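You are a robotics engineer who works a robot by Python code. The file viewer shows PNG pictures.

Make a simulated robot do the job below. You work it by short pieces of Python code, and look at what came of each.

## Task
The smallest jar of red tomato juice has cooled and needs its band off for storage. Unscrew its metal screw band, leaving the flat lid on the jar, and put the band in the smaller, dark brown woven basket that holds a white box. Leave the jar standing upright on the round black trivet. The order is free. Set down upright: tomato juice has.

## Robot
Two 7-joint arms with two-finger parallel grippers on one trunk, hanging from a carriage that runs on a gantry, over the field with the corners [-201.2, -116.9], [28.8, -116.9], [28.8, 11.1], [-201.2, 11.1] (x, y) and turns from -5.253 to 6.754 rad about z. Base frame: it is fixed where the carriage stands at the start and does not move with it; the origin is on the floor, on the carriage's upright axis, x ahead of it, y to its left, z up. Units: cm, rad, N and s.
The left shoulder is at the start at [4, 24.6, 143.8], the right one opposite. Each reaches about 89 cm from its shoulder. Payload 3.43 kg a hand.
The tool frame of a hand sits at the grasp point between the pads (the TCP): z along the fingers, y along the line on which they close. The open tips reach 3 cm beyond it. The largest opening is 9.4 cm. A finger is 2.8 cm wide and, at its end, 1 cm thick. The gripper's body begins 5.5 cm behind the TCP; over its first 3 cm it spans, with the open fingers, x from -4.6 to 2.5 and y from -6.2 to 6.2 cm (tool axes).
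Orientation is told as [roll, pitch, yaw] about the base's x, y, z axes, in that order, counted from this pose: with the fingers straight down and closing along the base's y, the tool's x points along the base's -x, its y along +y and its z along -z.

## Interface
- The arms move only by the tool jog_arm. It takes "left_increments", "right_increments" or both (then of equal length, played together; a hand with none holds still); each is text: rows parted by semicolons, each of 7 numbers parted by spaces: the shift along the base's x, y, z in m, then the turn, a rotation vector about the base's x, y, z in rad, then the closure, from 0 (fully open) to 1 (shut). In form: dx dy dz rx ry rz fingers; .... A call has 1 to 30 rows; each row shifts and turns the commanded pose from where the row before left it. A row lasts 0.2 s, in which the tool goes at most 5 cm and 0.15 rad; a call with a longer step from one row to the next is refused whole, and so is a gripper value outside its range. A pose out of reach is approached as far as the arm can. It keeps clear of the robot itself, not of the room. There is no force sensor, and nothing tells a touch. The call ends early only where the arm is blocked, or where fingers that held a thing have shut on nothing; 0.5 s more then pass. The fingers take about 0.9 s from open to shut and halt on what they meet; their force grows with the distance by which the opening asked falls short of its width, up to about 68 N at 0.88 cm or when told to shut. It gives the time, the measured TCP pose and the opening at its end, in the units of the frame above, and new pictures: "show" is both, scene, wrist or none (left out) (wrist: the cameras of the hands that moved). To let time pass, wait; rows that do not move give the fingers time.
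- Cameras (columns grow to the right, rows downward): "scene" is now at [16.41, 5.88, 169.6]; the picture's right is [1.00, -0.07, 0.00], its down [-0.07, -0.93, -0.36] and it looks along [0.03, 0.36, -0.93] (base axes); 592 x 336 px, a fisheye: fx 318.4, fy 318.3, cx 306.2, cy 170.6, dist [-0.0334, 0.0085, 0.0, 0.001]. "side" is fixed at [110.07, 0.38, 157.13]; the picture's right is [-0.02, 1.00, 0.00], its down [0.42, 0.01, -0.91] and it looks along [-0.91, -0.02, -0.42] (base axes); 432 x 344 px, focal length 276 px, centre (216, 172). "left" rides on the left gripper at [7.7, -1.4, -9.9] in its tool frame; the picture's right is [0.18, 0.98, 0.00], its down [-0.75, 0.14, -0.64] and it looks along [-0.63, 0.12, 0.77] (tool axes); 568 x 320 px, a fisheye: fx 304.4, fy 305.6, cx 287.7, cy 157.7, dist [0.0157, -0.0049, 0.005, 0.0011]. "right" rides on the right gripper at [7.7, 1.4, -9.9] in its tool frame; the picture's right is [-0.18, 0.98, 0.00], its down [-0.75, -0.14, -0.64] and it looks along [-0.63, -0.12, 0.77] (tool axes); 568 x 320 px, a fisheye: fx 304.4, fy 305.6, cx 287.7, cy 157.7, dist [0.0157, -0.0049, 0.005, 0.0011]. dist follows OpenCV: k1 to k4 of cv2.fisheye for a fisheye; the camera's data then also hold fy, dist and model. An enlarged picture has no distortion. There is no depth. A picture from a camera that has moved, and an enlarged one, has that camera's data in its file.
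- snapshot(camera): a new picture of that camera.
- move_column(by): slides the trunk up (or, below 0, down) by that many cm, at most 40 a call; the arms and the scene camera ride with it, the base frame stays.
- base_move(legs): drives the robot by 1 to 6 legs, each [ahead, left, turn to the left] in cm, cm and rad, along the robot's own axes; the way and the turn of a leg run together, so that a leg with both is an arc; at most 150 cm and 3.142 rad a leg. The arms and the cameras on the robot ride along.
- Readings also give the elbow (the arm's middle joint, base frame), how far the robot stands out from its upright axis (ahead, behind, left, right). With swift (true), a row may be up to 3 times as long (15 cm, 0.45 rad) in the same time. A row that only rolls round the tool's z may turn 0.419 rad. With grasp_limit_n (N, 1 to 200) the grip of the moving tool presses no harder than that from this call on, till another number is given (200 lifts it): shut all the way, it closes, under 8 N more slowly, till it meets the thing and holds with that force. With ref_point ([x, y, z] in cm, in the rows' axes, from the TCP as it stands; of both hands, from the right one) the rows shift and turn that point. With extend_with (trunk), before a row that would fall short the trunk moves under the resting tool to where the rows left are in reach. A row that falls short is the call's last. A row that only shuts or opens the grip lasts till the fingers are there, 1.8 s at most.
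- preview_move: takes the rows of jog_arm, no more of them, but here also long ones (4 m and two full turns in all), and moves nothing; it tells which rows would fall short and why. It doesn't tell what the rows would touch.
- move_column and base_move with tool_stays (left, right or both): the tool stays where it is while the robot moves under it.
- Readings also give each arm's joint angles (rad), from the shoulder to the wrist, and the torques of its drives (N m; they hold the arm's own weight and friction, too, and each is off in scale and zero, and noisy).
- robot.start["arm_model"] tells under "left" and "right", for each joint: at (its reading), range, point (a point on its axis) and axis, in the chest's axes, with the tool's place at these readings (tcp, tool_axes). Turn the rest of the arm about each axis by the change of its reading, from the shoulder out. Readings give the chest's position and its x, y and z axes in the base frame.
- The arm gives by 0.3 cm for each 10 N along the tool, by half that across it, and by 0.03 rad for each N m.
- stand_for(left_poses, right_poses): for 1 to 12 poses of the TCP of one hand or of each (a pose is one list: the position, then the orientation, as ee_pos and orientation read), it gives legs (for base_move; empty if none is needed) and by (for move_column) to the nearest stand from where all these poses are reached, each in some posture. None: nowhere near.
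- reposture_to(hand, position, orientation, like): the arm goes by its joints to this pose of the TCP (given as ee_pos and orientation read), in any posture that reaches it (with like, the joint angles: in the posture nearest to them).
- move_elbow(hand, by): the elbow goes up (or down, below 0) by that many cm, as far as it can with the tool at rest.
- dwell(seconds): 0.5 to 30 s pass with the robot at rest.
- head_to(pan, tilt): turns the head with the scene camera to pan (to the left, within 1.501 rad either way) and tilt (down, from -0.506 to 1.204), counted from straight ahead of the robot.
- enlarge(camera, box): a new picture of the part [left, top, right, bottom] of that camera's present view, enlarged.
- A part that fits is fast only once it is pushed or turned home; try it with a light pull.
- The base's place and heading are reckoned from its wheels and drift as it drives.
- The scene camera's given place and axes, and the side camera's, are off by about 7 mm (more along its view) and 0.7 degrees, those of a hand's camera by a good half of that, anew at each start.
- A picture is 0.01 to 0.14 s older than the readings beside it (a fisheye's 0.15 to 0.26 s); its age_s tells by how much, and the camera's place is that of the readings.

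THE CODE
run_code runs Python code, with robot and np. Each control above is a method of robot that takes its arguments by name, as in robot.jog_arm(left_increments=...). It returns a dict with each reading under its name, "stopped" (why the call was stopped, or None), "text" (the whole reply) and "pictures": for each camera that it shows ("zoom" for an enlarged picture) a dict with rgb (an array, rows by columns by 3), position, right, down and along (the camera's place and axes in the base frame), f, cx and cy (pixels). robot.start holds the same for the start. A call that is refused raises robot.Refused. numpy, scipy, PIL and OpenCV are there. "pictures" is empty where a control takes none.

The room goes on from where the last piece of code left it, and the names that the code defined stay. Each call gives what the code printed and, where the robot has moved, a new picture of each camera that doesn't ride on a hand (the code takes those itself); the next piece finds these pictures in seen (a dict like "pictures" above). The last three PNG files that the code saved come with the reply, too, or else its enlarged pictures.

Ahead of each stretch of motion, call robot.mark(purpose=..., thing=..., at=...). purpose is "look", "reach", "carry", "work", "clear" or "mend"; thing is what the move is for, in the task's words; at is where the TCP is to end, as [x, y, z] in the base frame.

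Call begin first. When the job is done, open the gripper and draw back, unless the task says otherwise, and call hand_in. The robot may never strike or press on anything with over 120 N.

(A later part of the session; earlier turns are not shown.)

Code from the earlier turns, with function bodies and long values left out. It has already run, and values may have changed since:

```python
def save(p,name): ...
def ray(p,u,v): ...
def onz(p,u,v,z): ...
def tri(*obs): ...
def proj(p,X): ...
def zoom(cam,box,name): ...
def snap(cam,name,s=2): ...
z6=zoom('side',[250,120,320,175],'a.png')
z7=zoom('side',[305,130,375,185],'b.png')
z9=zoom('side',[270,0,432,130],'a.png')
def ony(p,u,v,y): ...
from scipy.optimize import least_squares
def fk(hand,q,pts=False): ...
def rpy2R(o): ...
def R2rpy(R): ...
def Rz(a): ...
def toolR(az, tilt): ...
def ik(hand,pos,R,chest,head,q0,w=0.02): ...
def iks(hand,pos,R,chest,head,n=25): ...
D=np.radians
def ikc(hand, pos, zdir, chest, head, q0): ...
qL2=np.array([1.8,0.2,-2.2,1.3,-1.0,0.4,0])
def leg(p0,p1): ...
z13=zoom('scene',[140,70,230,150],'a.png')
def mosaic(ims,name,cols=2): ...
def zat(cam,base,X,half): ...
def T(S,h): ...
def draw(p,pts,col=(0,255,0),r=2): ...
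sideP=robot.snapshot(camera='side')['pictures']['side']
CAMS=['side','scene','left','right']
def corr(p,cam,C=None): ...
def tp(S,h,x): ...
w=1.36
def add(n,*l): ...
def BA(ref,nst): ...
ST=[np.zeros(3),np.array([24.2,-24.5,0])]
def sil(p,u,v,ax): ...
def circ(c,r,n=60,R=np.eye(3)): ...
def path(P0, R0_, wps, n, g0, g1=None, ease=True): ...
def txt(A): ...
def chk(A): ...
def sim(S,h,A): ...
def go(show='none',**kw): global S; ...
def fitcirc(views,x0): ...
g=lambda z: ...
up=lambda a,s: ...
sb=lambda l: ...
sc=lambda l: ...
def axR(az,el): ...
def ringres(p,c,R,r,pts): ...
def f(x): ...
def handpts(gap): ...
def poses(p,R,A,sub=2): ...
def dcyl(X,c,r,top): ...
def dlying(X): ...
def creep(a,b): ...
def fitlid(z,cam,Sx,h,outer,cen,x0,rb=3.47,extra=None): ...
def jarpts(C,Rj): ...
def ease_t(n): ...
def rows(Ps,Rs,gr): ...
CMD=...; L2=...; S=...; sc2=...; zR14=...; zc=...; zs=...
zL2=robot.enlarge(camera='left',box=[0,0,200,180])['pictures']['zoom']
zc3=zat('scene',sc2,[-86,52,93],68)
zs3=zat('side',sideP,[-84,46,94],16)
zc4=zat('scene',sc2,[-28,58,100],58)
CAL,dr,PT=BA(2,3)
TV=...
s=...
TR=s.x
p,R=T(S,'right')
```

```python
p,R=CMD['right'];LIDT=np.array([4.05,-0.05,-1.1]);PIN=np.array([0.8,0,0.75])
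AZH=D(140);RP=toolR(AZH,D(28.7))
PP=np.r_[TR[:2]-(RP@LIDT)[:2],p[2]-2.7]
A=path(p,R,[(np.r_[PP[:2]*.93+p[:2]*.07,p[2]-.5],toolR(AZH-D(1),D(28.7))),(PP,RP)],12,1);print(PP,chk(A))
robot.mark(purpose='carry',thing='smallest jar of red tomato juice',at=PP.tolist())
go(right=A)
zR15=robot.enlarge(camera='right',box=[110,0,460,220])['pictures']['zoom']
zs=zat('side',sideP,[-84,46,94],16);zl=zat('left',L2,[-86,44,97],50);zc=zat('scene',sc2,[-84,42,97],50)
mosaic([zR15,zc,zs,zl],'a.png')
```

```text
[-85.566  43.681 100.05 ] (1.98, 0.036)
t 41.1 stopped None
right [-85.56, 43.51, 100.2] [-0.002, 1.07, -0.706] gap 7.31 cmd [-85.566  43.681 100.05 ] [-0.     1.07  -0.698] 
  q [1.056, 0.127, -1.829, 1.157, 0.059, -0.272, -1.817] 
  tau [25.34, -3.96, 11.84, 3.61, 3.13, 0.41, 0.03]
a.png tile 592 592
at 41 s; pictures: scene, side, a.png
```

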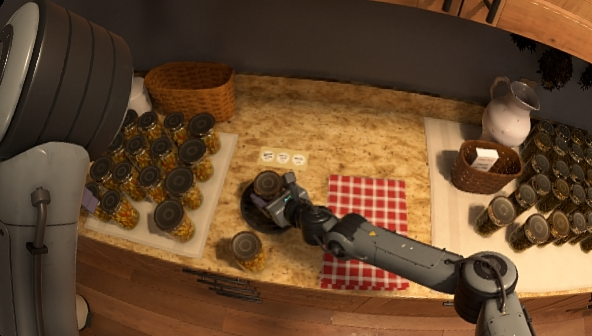

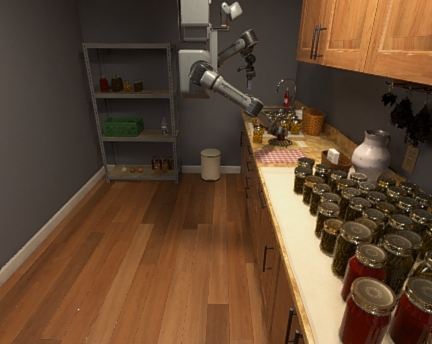

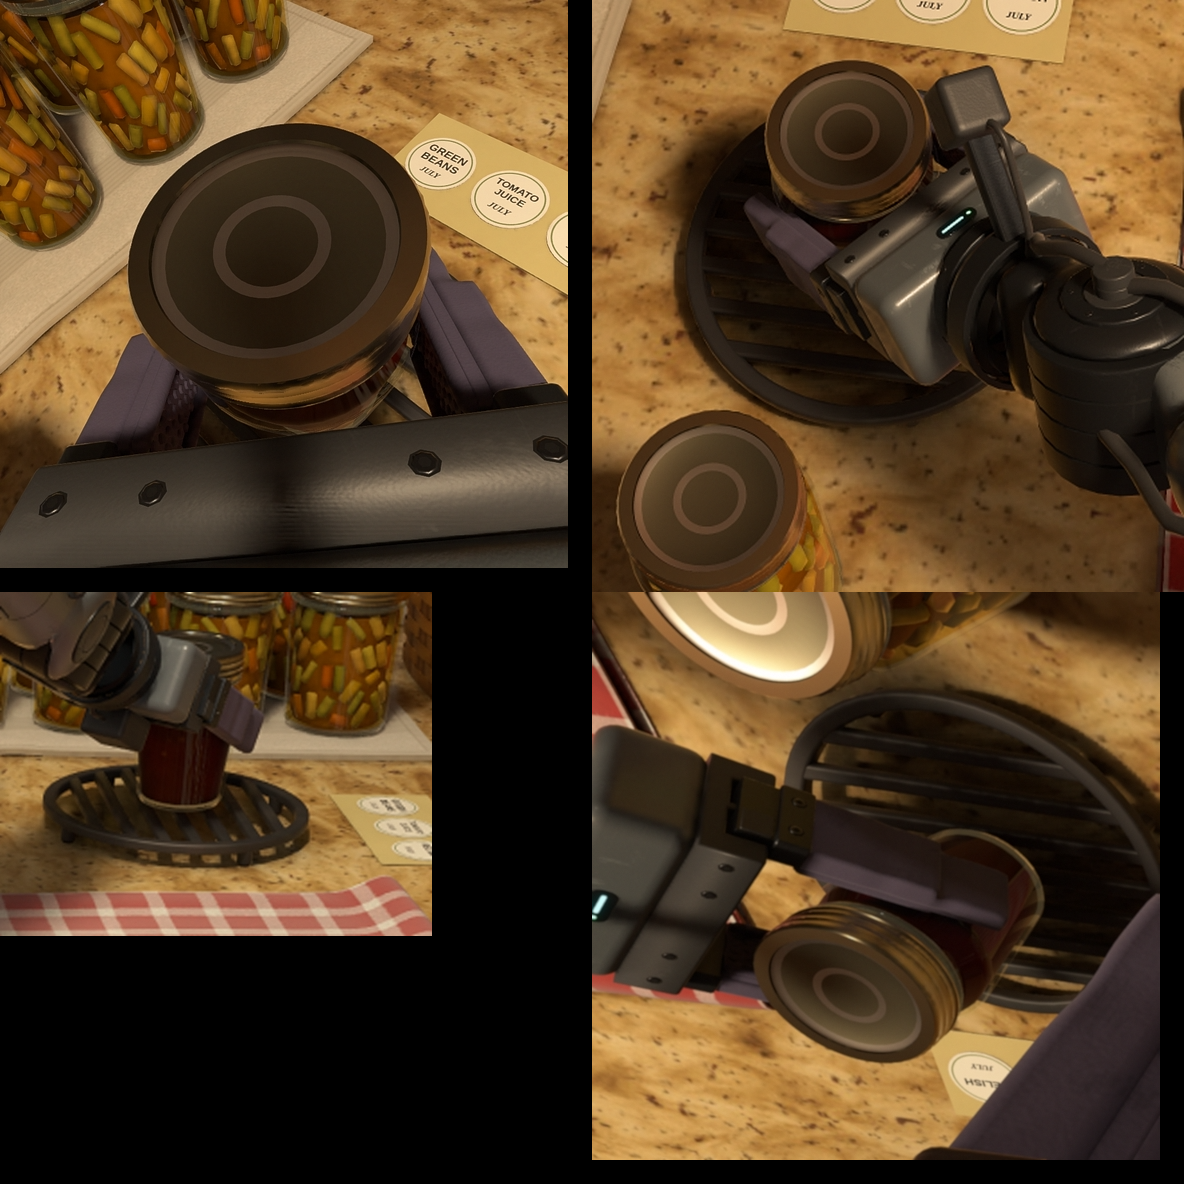

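```python
add('held2',('scene',2,zc,847-592,131),('right',2,zR15,272,243),('left',2,zl,851-592,995-592))
add('label',('right',2,zR15,441,163));add('towel2',('right',2,zR15,373,37));S3=S
go(right=[[0,0,-.004,0,0,0,1],[0,0,-.0025,0,0,0,1]])
zR16=robot.enlarge(camera='right',box=[110,0,460,220])['pictures']['zoom'];creep(zR15,zR16)
zs=zat('side',sideP,[-84,46,94],16);zl=zat('left',L2,[-86,44,97],50)
mosaic([zs,zl],'a.png')
```

```text
t 41.7 stopped None
right [-85.65, 43.9, 100.1] [-0.017, 1.08, -0.719] gap 7.3 cmd [-85.566  43.681  99.4  ] [-0.     1.07  -0.698] 
  q [1.049, 0.122, -1.829, 1.145, 0.072, -0.258, -1.815] 
  tau [18.19, -1.6, 7.15, 1.14, 0.55, -0.07, -0.24]
creep px [[0.21, -1.43], [-0.24, -1.17], [-0.38, -1.91], [-2.66, -4.51]]
a.png tile 568 568
at 42 s; pictures: scene, side, a.png
```

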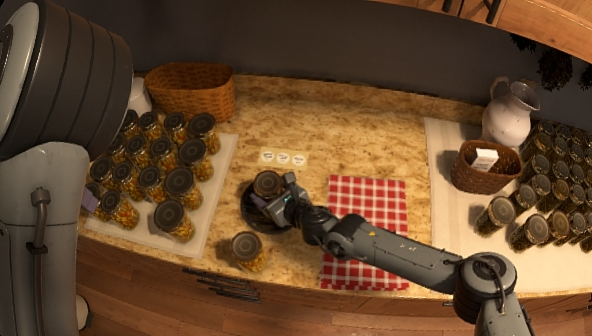

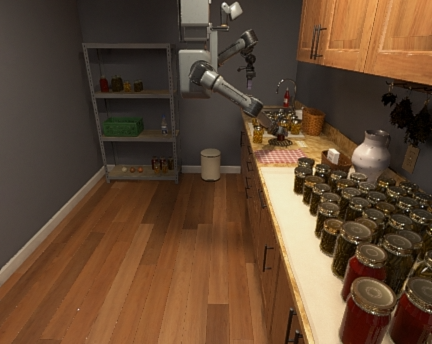

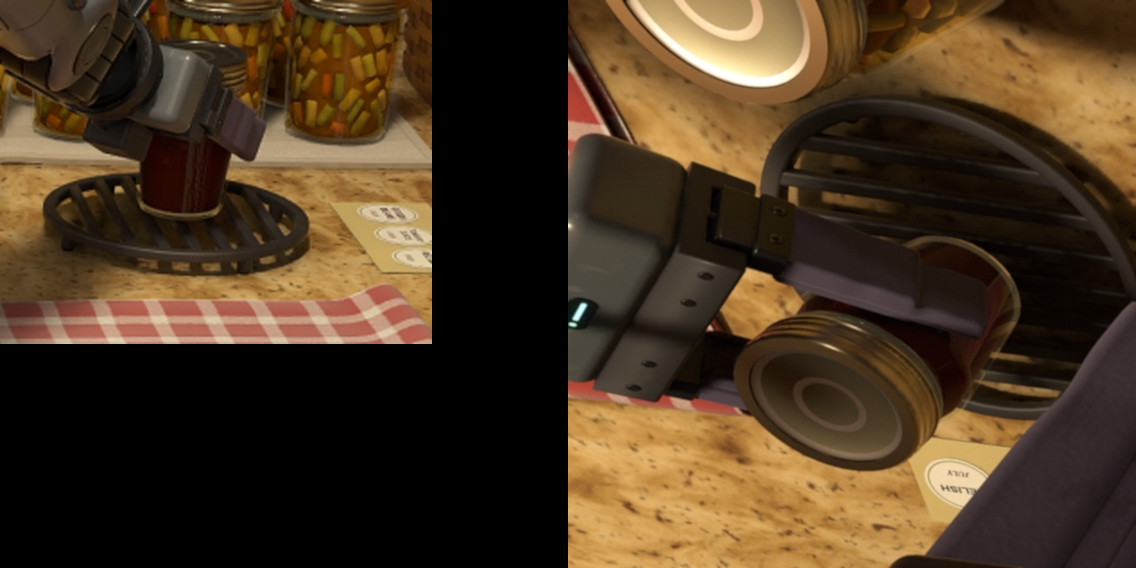

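```python
p,R=CMD['right'];pin=p+R@PIN;Ps=[];Rs=[]
for t in ease_t(8):
    Rt=toolR(AZH,D(28.7+(4.5-28.7)*t));Rs.append(Rt);Ps.append(pin+np.array([0,0,.1])*t-Rt@PIN)
A=rows(Ps,Rs,1);print(chk(A),Ps[-1]);sim(S,'right',A)
pv=robot.preview_move(right_increments=txt(A))['text'];print(pv)
if 'every' in pv:
    robot.mark(purpose='work',thing='smallest jar of red tomato juice',at=Ps[-1].tolist())
    go(right=A)
    zR17=robot.enlarge(camera='right',box=[110,0,460,220])['pictures']['zoom']
    zs=zat('side',sideP,[-84,44,96],16);zl=zat('left',L2,[-86,44,97],50);zc=zat('scene',sc2,[-84,42,97],50)
    mosaic([zR17,zc,zs,zl],'a.png')
```

```text
(0.07, 0.076) [-85.744  43.83   99.103]
0 [-85.7  43.9 100.1] [ 1.04  0.12 -1.83  1.14  0.11 -0.25 -1.83] 0.0 0.53 [-45.  18. 126.]
4 [-85.8  44.   99.9] [ 0.9   0.08 -1.86  0.97  0.48 -0.05 -1.93] 0.0 0.48 [-46.  15. 122.]
7 [-85.8  44.   99.8] [ 0.83  0.02 -1.84  0.83  0.61  0.08 -1.93] 0.0 0.42 [-48.  13. 120.]
every row is in reach
t 43.6 stopped None
right [-85.88, 44.0, 99.96] [-0.011, 1.493, -0.709] gap 7.3 cmd [-85.744  43.83   99.103] [-0.     1.492 -0.698] 
  q [0.84, 0.023, -1.845, 0.838, 0.597, 0.063, -1.936] 
  tau [12.2, -1.73, 3.03, -0.36, -1.33, -0.46, -0.25]
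a.png tile 592 592
at 44 s; pictures: scene, side, a.png
```

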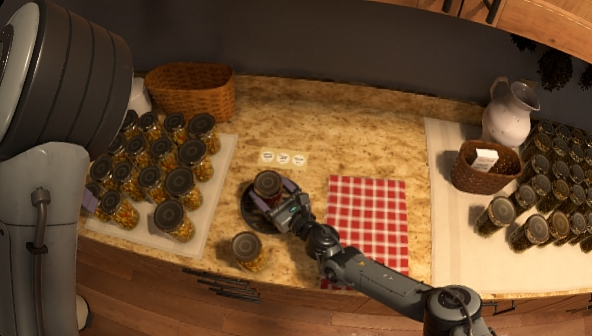

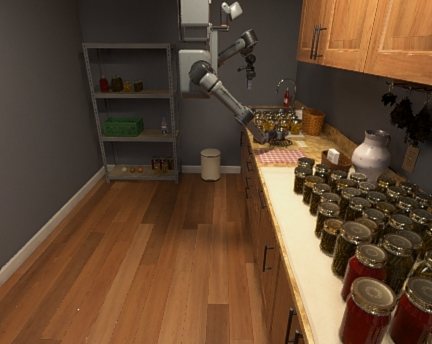

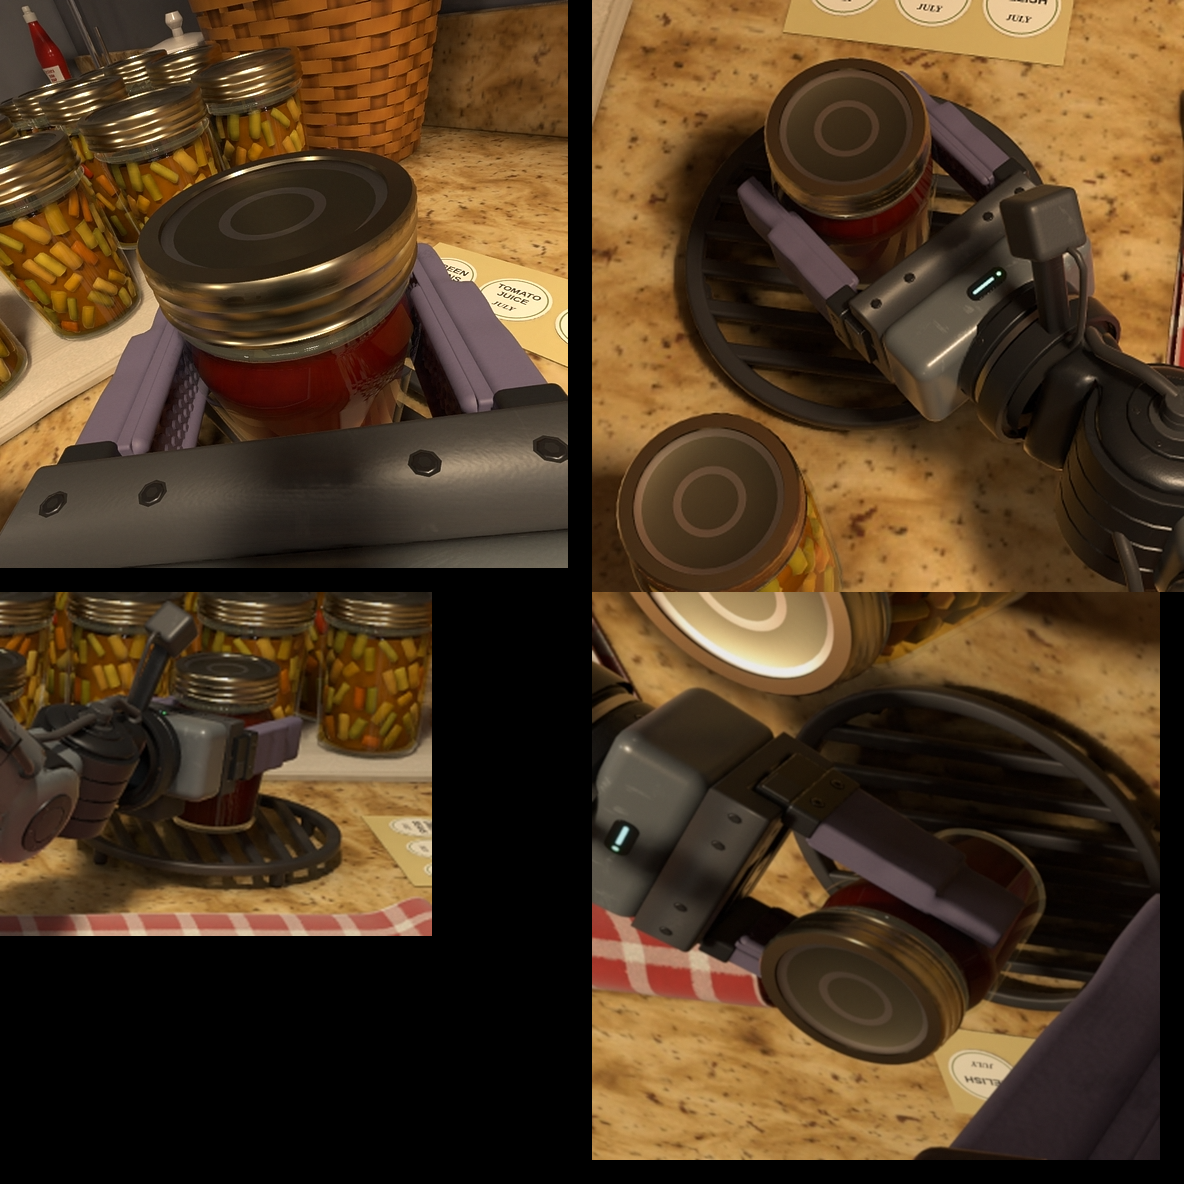

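```python
add('held3',('scene',2,zc,847-592,129),('right',2,zR17,272,214),('left',2,zl,858-592,997-592),('side',2,zs,226,667-592))
add('relish',('scene',2,zc,710-592,501));S4=S
CAL,dr,PT=BA(2,3)
for c in CAMS: print(c,np.degrees(CAL[c][:3]),CAL[c][3:])
for k in('held','held2','held3','relish','label'): print(k,PT[k])
C,Rj=fitlid(zR17,'right',S,'right',[(137,255),(175,200),(250,163),(335,151),(400,169),(416,195),(380,237),(290,274),(200,287),(155,279)],(272,214),[4.6,0,0.2,0.1,0])
for u,v in((995,53),(750,3),(1184,122),(980,42)): print([onz(corr(sc2,'scene'),u/2,v/2,z).round(1).tolist() for z in(146,148,150)])
for y in (48,52,56): print(y,ony(corr(z9,'side'),100,163,y),ony(corr(z9,'side'),315,203,y))
ch=np.array(S['chest position']);hd=1.558
for P in([-86.5,44.6,105.8],[-86.5,44.6,113],[-98,33,122]): print(P,*ikc('left',P,[0,0,-1],ch,hd,qL2))
mosaic([draw(corr(z,c),jarpts(C,Rj),r=1) for z,c in((zR17,'right'),(zc,'scene'),(zs,'side'),(zl,'left'))],'a.png')
```

```text
rms 0.6751559129042377 max 2.9572149219880166
side [ 0.445 -0.052 -0.053] [ 0.517  0.004 -0.704]
scene [-0.998  0.063 -0.201] [-0.281 -0.004 -0.774]
left [-0.008 -0.452  0.116] [ 0.328  0.007 -0.391]
right [-0.582 -0.149  0.196] [-0.42   0.06   0.212]
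held [-75.243  37.315 106.788]
held2 [-86.303  44.159 104.101]
held3 [-86.373  44.338 103.896]
relish [-88.324  27.626 103.865]
label [-91.084  60.191  91.215]
top(tool) [ 4.123 -0.125  0.335] pitch,roll [ 4.034 -0.76 ] shoulder(tool) [ 0.383 -0.076  0.599] 
  world top [-86.46   44.327 104.045] axis [-0.014 -0.005  1.   ] bottom [-86.314  44.378  93.346] res 3.9
[[-43.3, 59.7, 146.0], [-45.5, 55.7, 148.0], [-47.8, 51.6, 150.0]]
[[-67.2, 58.7, 146.0], [-67.6, 54.7, 148.0], [-68.0, 50.7, 150.0]]
[[-15.5, 60.7, 146.0], [-19.9, 56.5, 148.0], [-24.4, 52.4, 150.0]]
[[-44.5, 61.2, 146.0], [-46.6, 57.0, 148.0], [-48.8, 52.8, 150.0]]
48 [-57.152  48.    149.421] [ 26.748  48.    149.454]
52 [-71.41   52.    148.741] [ 19.616  52.    148.777]
56 [-85.668  56.    148.062] [ 12.485  56.    148.1  ]
[-86.5, 44.6, 105.8] [ 1.633  0.274 -2.132  1.152 -1.088  0.268  0.   ] 0.0 0.38 [-101.662   22.882  144.188] -0.94
[-86.5, 44.6, 113] [ 1.806  0.291 -2.181  1.263 -1.114  0.374  0.   ] 0.0 0.35 [-102.32    22.211  149.769] -1.0
[-98, 33, 122] [ 2.172  0.76  -2.255  1.893 -1.206  0.325  0.   ] 0.0 0.26 [-116.755   12.442  156.978] -1.06
a.png tile 592 592
at 44 s; pictures: a.png
```

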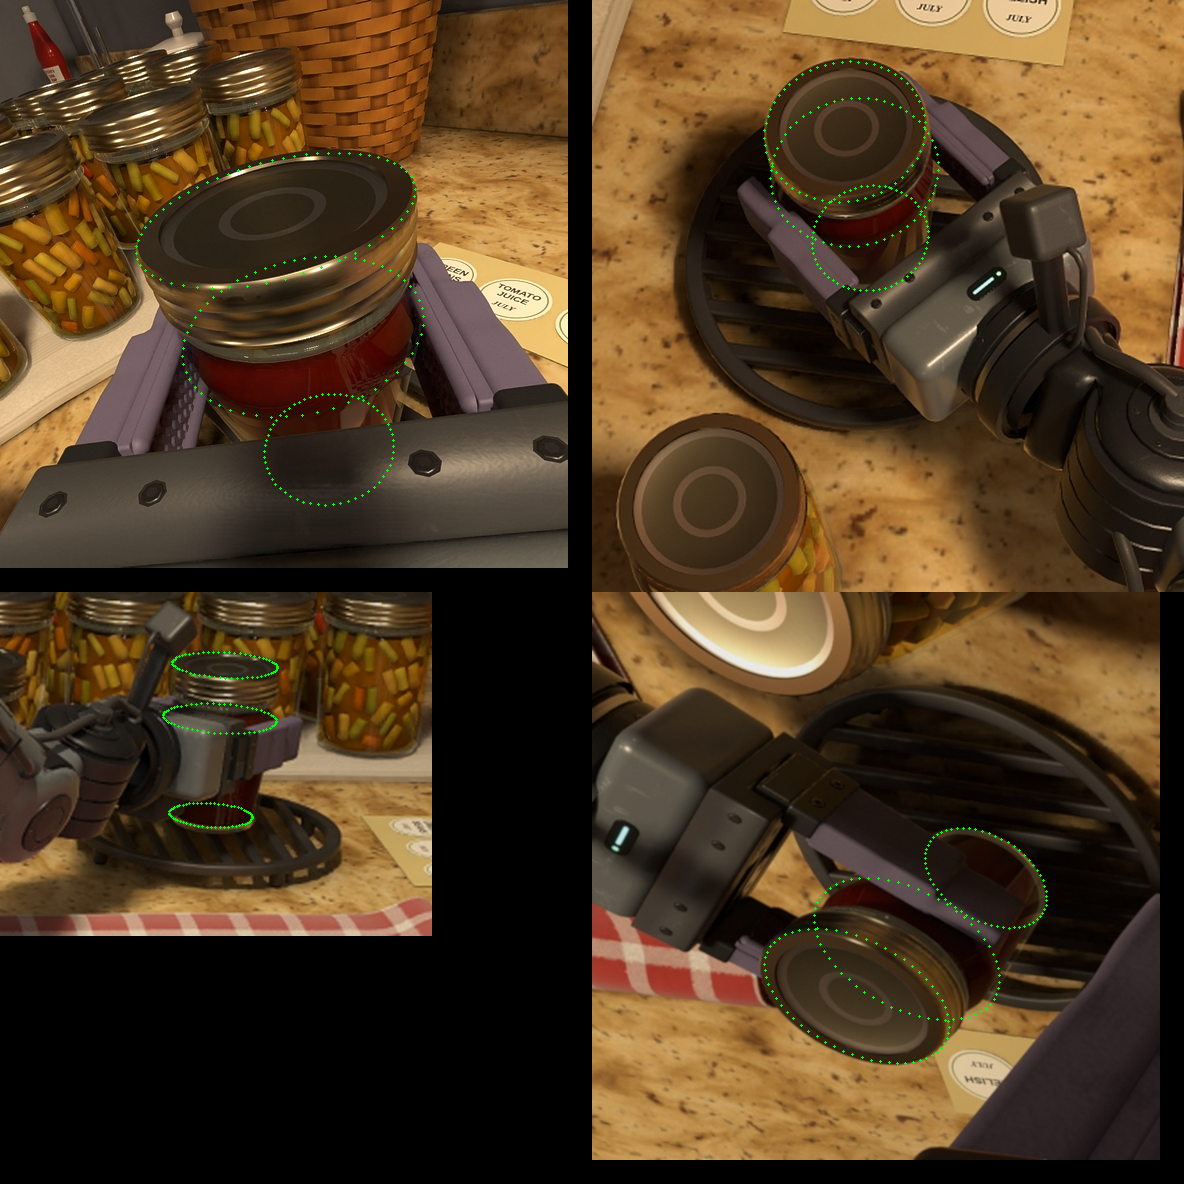

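```python
JT=np.array([-86.42,44.33,104.03]);YAW0=2.58
PL=np.array([-93,36,118.]);ql,e,m,el,y0=ikc('left',PL,[0,0,-1],ch,hd,qL2)
ql[6]=YAW0-2*np.pi-y0;ql,e,m=ik('left',PL,rpy2R([0,0,YAW0]),ch,hd,ql);print(ql,e,m)
robot.mark(purpose='reach',thing='metal screw band',at=(JT+[0,0,1.55]).tolist())
try:
    S=robot.reposture_to(hand='left',position=PL.tolist(),orientation=[0,0,YAW0],like=ql.tolist());print(S['text'])
    CMD['left']=(PL.copy(),rpy2R([0,0,YAW0]))
    L3=snap('left','a.png')
except robot.Refused as ex: print('refused',ex)
```

```text
[ 2.02   0.604 -2.206  1.759 -1.143  0.293 -2.59 ] 6.221846236320422e-08 0.3228205552677248
time_s: 55.3
left_ee_pos: [-93.01, 35.95, 118.03]
left_orientation: [0.002, -0.001, 2.578]
left_finger_gap: 9.41
left_joint angles: [2.004, 0.613, -2.182, 1.756, -1.164, 0.283, -2.597]
left_joint torques: [20.36, -1.66, 8.24, -3.23, -0.05, 0.1, -0.04]
left_elbow: [-112.77, 17.03, 154.33]
right_ee_pos: [-85.93, 44.05, 99.95]
right_orientation: [-0.06, 1.501, -0.761]
right_finger_gap: 7.32
right_joint angles: [0.834, 0.016, -1.841, 0.822, 0.606, 0.075, -1.932]
right_joint torques: [13.28, -1.73, 3.07, 1.1, -1.34, -0.42, -0.15]
right_elbow: [-48.55, 12.97, 120.08]
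trunk travel left (down, up): [-67.0, 11.1]
robot x, y, heading: [-70.93, -14.94, 1.558]
stands out: [64.4, 9.4, 50.2, 31.0]
chest position: [-70.9, -14.87, 143.74]
chest axes: [[0.0133, 0.9999, 0.0008], [-0.9999, 0.0133, 0.0002], [0.0001, -0.0008, 1.0]]
head pan, tilt: [0.152, 1.002]
at 55 s; pictures: scene, side, a.png
```

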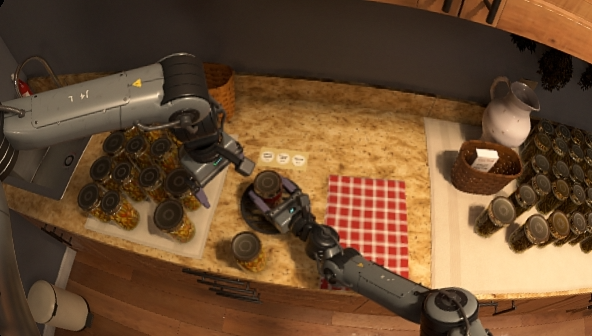

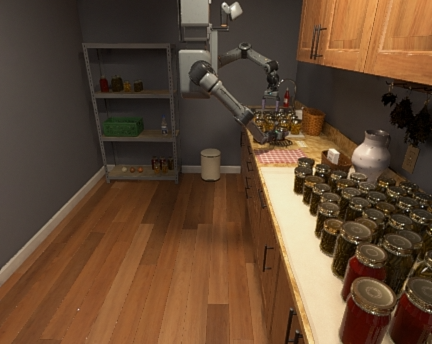

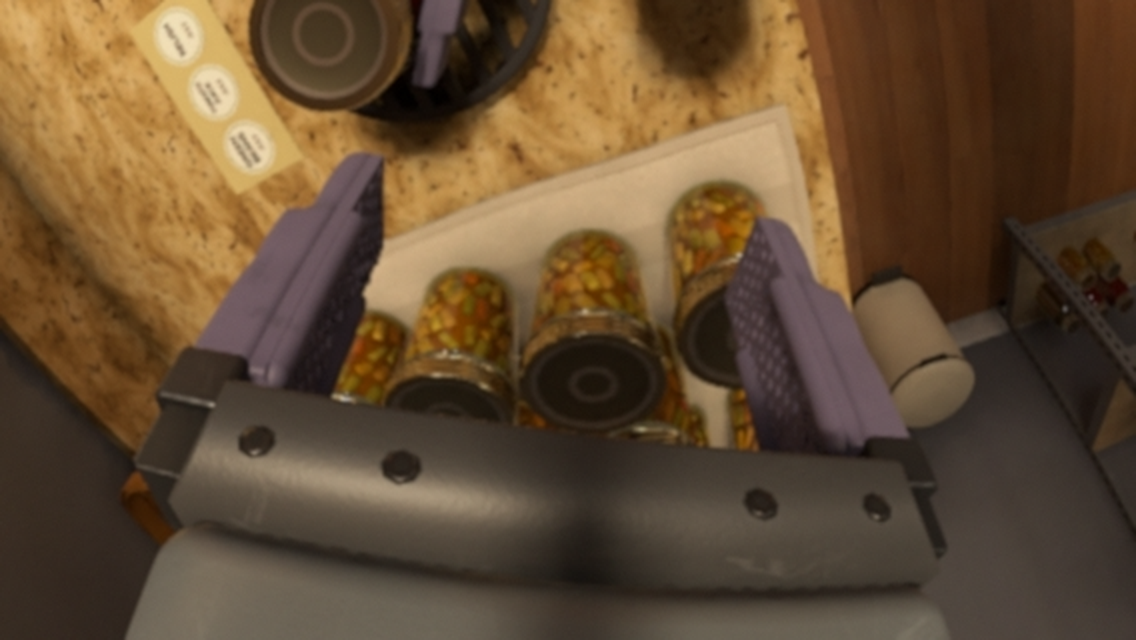

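```python
print(onz(corr(L3,'left'),323/2,35/2,103.93))
p,R=CMD['left'];PBAND=JT+[0,0,1.6]
A=np.vstack([np.r_[(PBAND+[0,0,4]-p)/100,0,0,0,0],[0,0,-.04,0,0,0,0],[0,0,0,0,0,0,.26]]+[[0,0,0.0001,0,0,.25,.26]]*22)
print(robot.preview_move(left_increments=txt(A))['text'])
A2=np.vstack([A[:1]]+[[0,0,-.035,0,0,0,0]]+[[0,0,-.005,0,0,0,0]]*8)
print(robot.preview_move(left_increments=txt(A2))['text'])
```

```text
[-86.569  44.405 103.93 ]
every row is in reach
every row is in reach
at 55 s; pictures: scene, side
```

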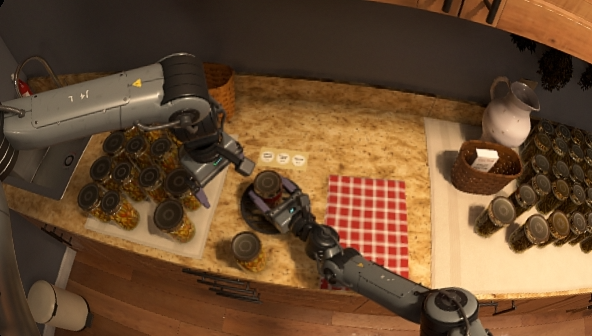

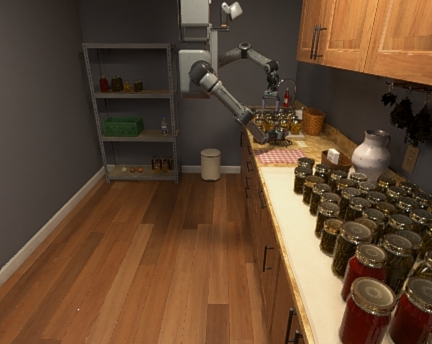

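```python
JT=np.array([-86.5,44.38,104.03]);PBAND=JT+[0,0,1.6]
A=path(*CMD['left'],[(PBAND+[-.6,-.8,5.5],R),(PBAND+[0,0,2.6],R)],9,0);print(chk(A))
B=np.tile([0,0,.003/9,0,0,0,1],(9,1))
go(left=A,right=B,grasp_limit_n=200)
def views(name='a.png',ov=None):
    V={'right':robot.enlarge(camera='right',box=[110,0,460,220])['pictures']['zoom'],'left':robot.enlarge(camera='left',box=[110,0,460,220])['pictures']['zoom'],
       'side':zat('side',sideP,[-86,44,102],16),'scene':zat('scene',sc2,[-86,43,103],50)}
    mosaic([draw(corr(V[c],c),ov,r=1) if ov is not None else V[c] for c in V],name);return V
V1=views(ov=circ(JT,3.47));S5=S
```

```text
(2.48, 0.0)
t 57.6 stopped None
left [-86.6, 44.2, 108.26] [0.002, 0.001, 2.578] gap 9.41 cmd [-86.5   44.38 108.23] [0.   0.   2.58] 
  q [1.728, 0.272, -2.22, 1.23, -1.038, 0.34, -2.69] 
  tau [24.21, 0.26, 6.77, -3.35, 0.11, -0.06, 0.03]
right [-85.89, 43.96, 99.95] [-0.022, 1.503, -0.722] gap 7.32 cmd [-85.744  43.83   99.403] [-0.     1.492 -0.698] 
  q [0.833, 0.017, -1.841, 0.826, 0.607, 0.073, -1.937] 
  tau [16.53, -3.57, 4.46, 2.05, 0.45, 0.22, -0.16]
a.png tile 592 592
at 58 s; pictures: scene, side, a.png
```

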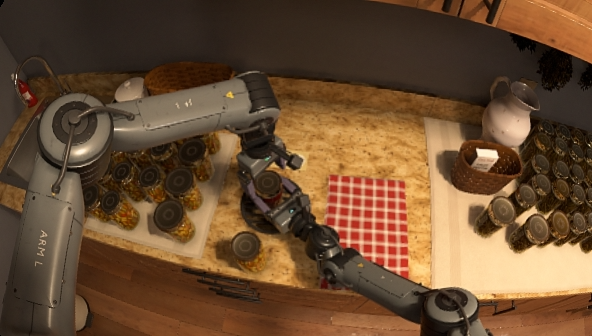

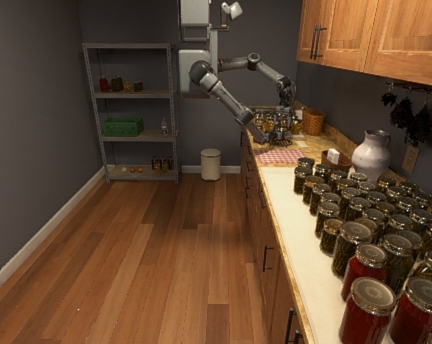

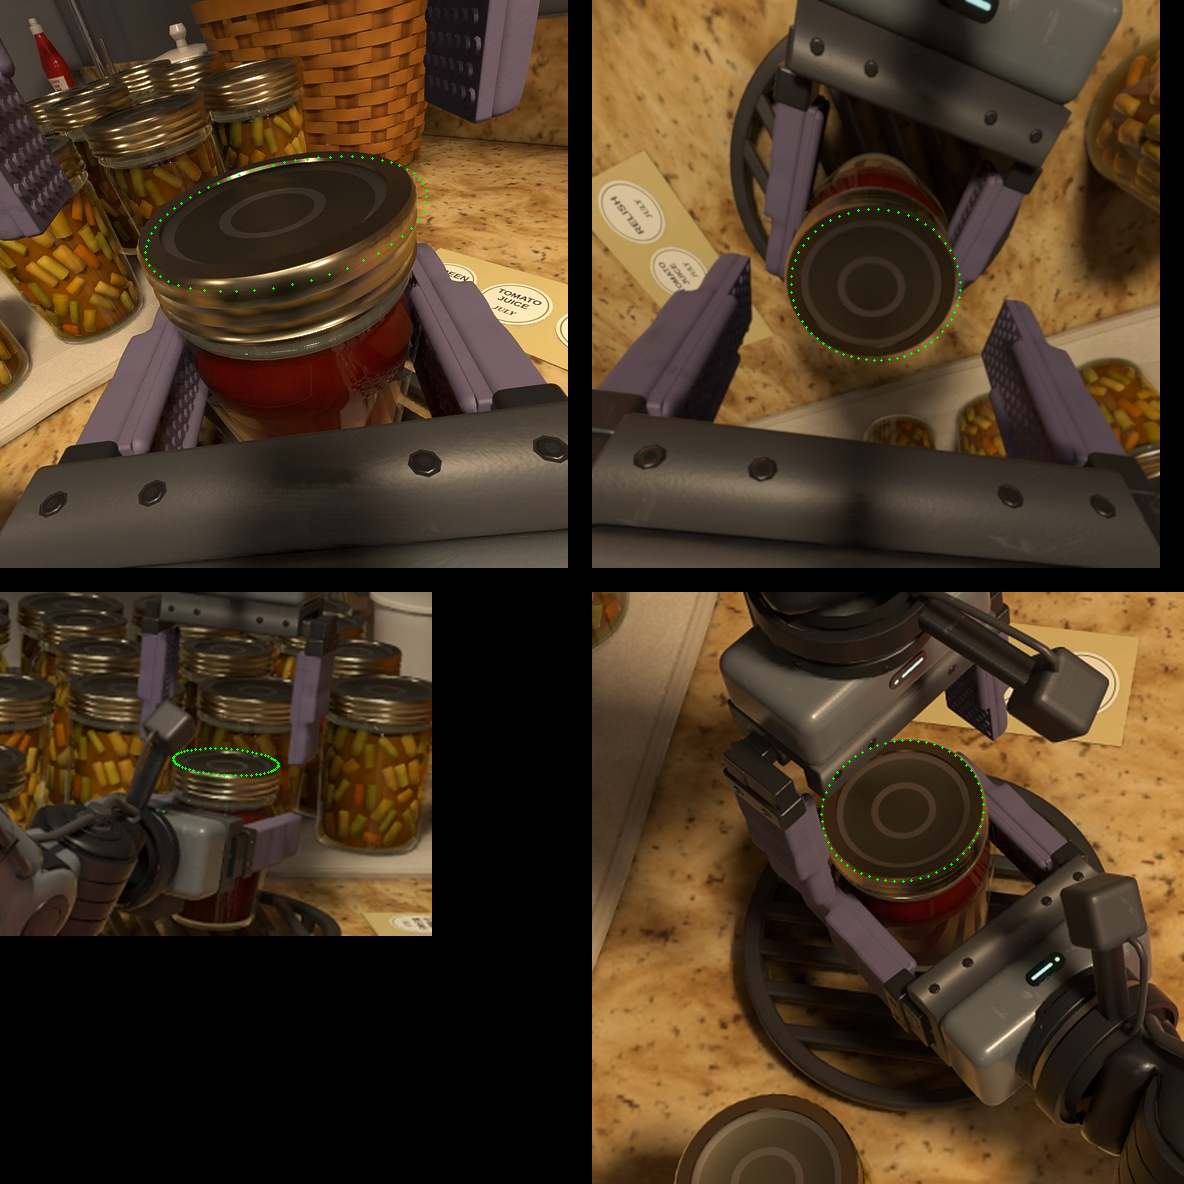

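```python
cl=corr(V1['left'],'left');cr=corr(V1['right'],'right');cc=corr(V1['scene'],'scene')
X,e=tri((cl,279,287),(cr,272,214),(cc,903-592,811-592));print(X,e)
p,R=T(S,'left');print('lid in left tool',R.T@(X-p),'offset world',X-p, 'left only',onz(cl,279,287,103.93)-p)
for (x,y),(u,v) in zip([(-w,-4.7),(w,-4.7),(-w,4.7),(w,4.7)],[(428,103),(474,121),(71,194),(45,237)]):
    Q=p+R@np.array([x,y,3]);o,d=ray(cr,u,v);print(proj(cr,Q).round(0),(u,v),'seen-minus-model',(o+d*((Q-o)@d)-Q))
print('right only',onz(cr,272,214,103.93), 'band bottom',[ringres(cr,np.r_[X[:2],z],np.eye(3),3.47,np.array([[240,346.],[330,325.]])) for z in(102.3,102.5,102.7)])
```

```text
[-86.377  44.29  103.976] [0.26736383792396845, 0.21310932154095164, 0.082293492485553]
lid in left tool [ 0.136 -0.204  4.284] offset world [ 0.223  0.09  -4.284] left only [ 0.443  0.237 -4.33 ]
[[437.  97.]] (428, 103) seen-minus-model [-0.153 -0.134 -0.093]
[[493. 122.]] (474, 121) seen-minus-model [-0.314 -0.163  0.047]
[[ 77. 190.]] (71, 194) seen-minus-model [-0.021 -0.183 -0.044]
[[ 45. 236.]] (45, 237) seen-minus-model [ 0.005 -0.014 -0.02 ]
right only [-86.691  44.25  103.93 ] band bottom [[np.float64(-13.039556114668521), np.float64(-24.36964486741374)], [np.float64(-6.9278162334267765), np.float64(-17.47538227807937)], [np.float64(-0.5069603434708975), np.float64(-10.341682581128806)]]
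at 58 s; pictures: none, as the robot has not moved
```

```python
A=np.array([[.001,.0007,-.009,0,0,0,0.02],[.001,.0008,-.012,0,0,0,0.06],[0,0,-.0057,0,0,0,0.1],[0,0,0,0,0,0,0.1],[0,0,0,0,0,0,1]])
go(left=A,grasp_limit_n=200)
V2=views('a.png')
if 6.6<S['left_finger_gap']<7.25:
    robot.mark(purpose='work',thing='metal screw band',at=(CMD['left'][0]+[0,0,.4]).tolist())
    a=np.array([.06,.1,.14,.18,.18]);A=np.c_[0*a,0*a,a*.004/6.283,0*a,0*a,a,1+0*a]
    try: go(left=A)
    except robot.Refused as ex:
        print(ex);a=np.array([.06,.1,.145,.145,.145]);go(left=np.c_[0*a,0*a,a*.004/6.283,0*a,0*a,a,1+0*a])
    print(S['right_ee_pos'],S['right_orientation'],S['right_finger_gap'],S['right_joint torques'])
    V3=views('b.png')
```

```text
t 59.4 stopped None
left [-86.32, 44.44, 105.49] [0.003, 0.0, 2.581] gap 7.12 cmd [-86.3   44.53 105.56] [0.   0.   2.58] 
  q [1.674, 0.244, -2.236, 1.175, -1.007, 0.33, -2.698] 
  tau [24.72, -0.46, 6.83, -4.33, 0.31, -0.18, -0.08]
a.png tile 592 592
t 60.8 stopped None
left [-86.36, 44.26, 105.51] [0.003, 0.004, -3.043] gap 7.12 cmd [-86.3    44.53  105.602] [ 0.     0.    -3.043] 
  q [1.606, 0.286, -2.082, 1.148, -1.117, 0.234, -2.124] 
  tau [26.17, -0.2, 7.54, -3.32, 0.1, -0.34, 0.06]
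[-85.83, 43.9, 99.93] [0.009, 1.501, -0.689] 7.32 [16.3, -3.57, 4.6, 2.22, 0.01, 0.03, -0.08]
b.png tile 592 592
at 61 s; pictures: scene, side, a.png, b.png
```

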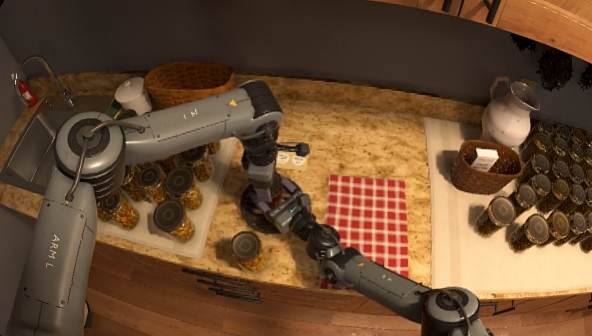

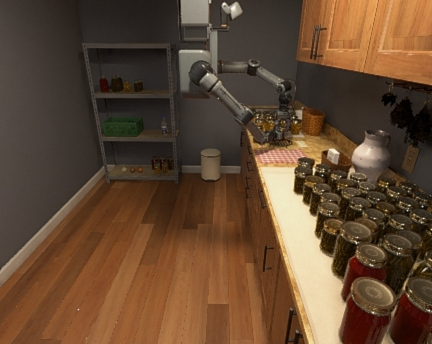

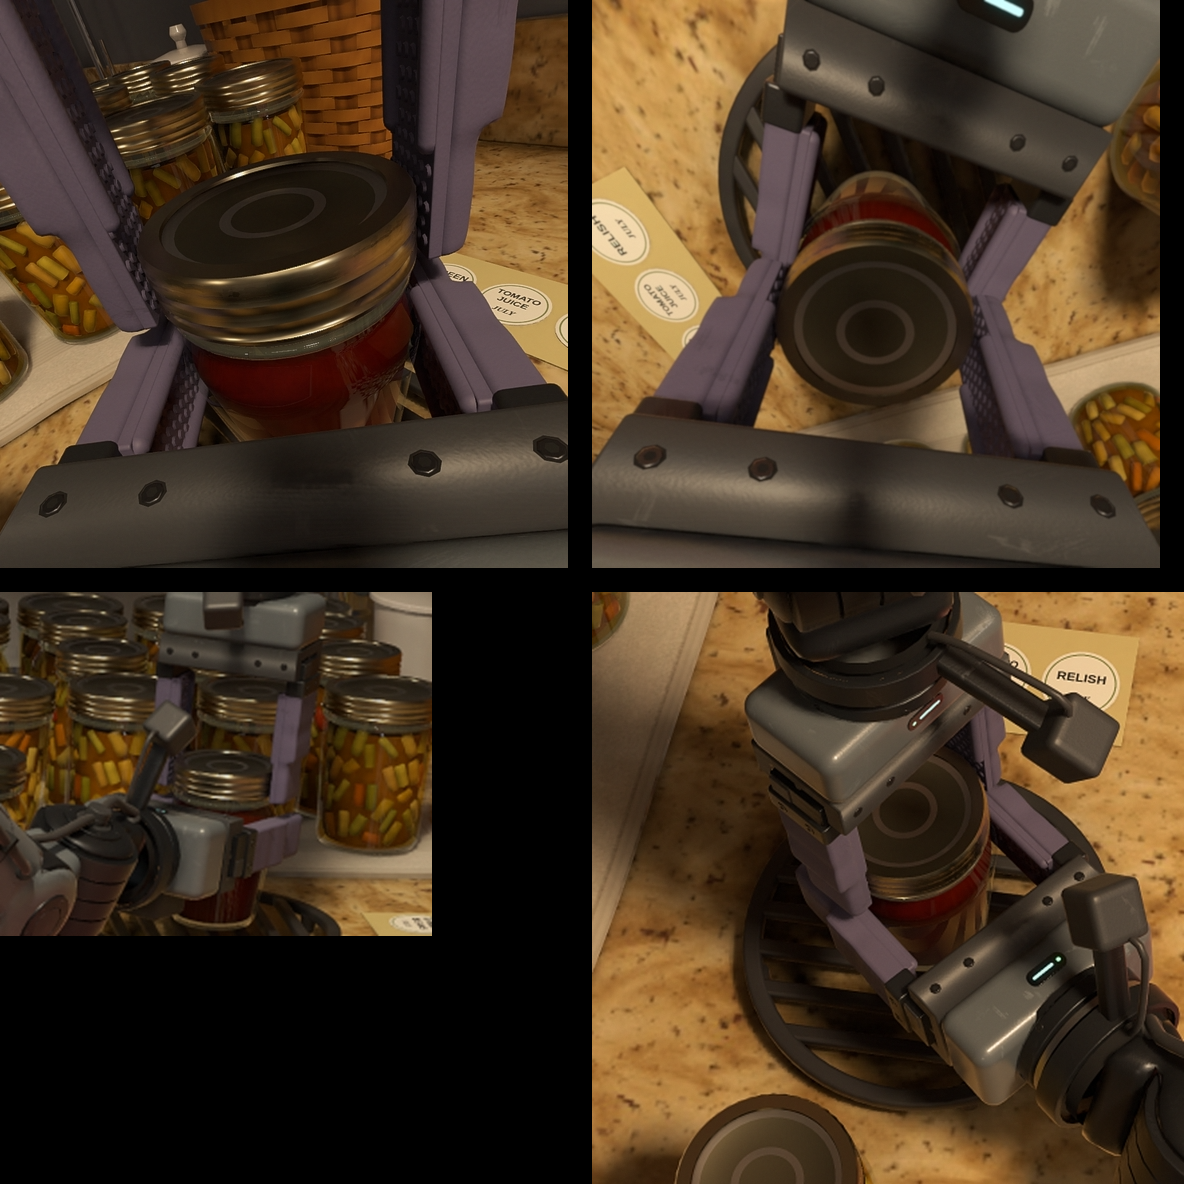

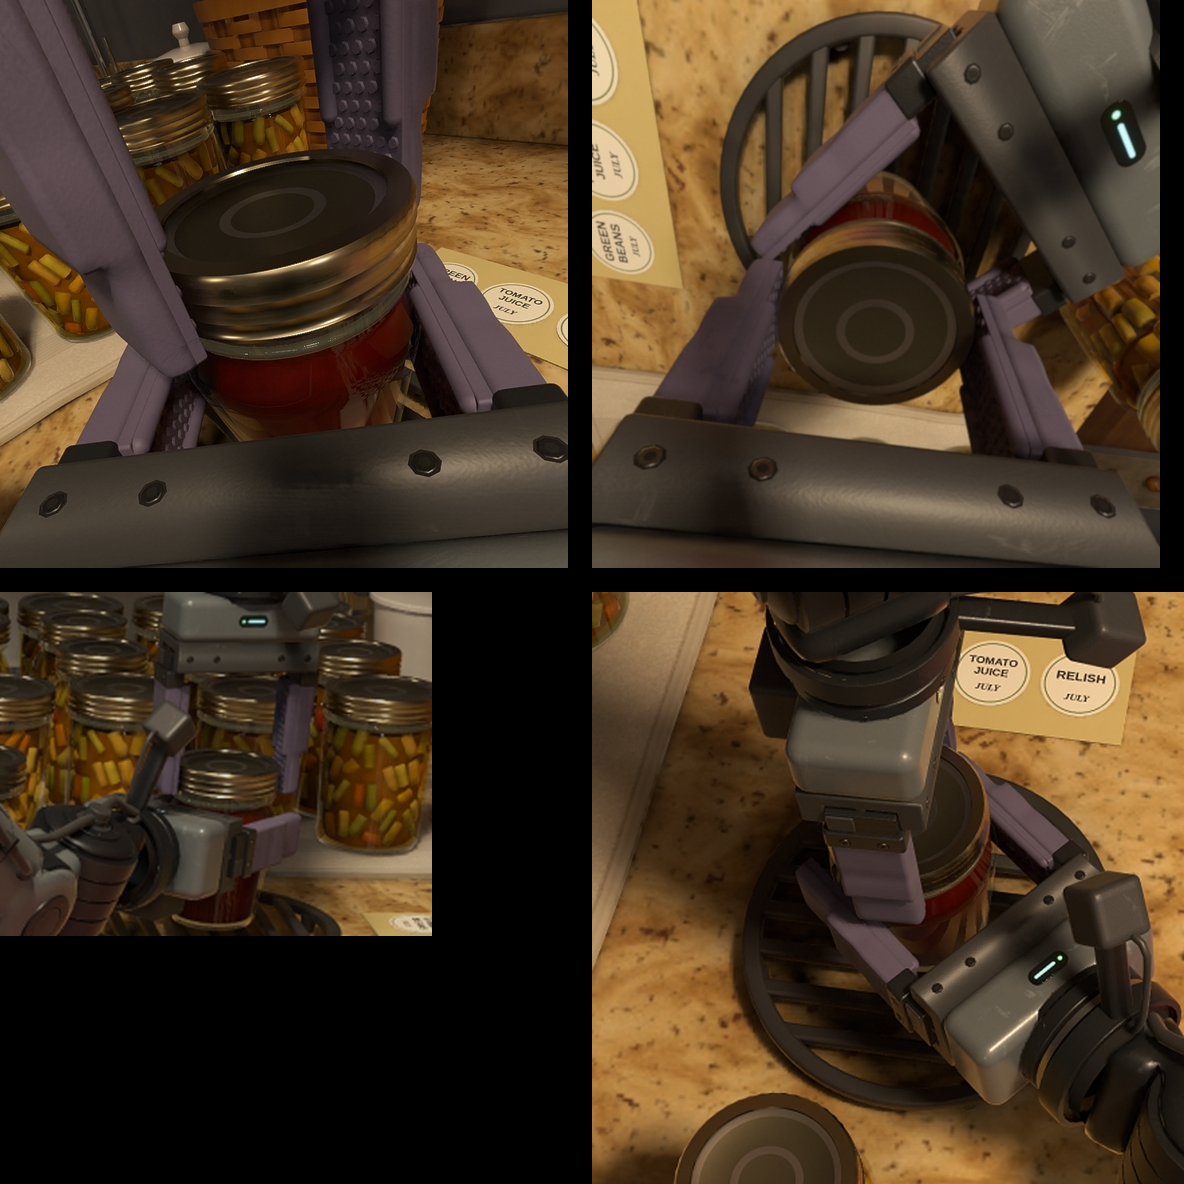

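```python
def turn(a,pitch,gr=1):
    a=np.array(a,float);return np.c_[0*a,0*a,a*pitch/100/6.283,0*a,0*a,a,gr+0*a]
go(left=turn([.12,.22,.27,.27,.27,.27,.27,.27,.27,.18,.08],.4))
print(S['right_ee_pos'],S['right_orientation'],S['right_finger_gap'],S['right_joint torques'])
V4=views('a.png')
mosaic([up(V['right']['rgb'][120:420,120:440],1.8) for V in(V2,V4)],'b.png')
```

```text
t 63.3 stopped None
left [-86.22, 44.52, 105.74] [0.007, 0.0, -0.549] gap 7.12 cmd [-86.3    44.53  105.761] [ 0.     0.    -0.553] 
  q [1.529, 0.312, -1.915, 1.11, -1.225, 0.117, 0.288] 
  tau [25.57, -1.19, 7.72, -2.5, 1.02, -0.28, 0.08]
[-85.9, 44.01, 99.85] [-0.069, 1.499, -0.769] 7.32 [15.45, -4.65, 3.99, 2.99, 0.1, 0.49, -0.25]
a.png tile 592 592
b.png tile 576 540
at 63 s; pictures: scene, side, a.png, b.png
```

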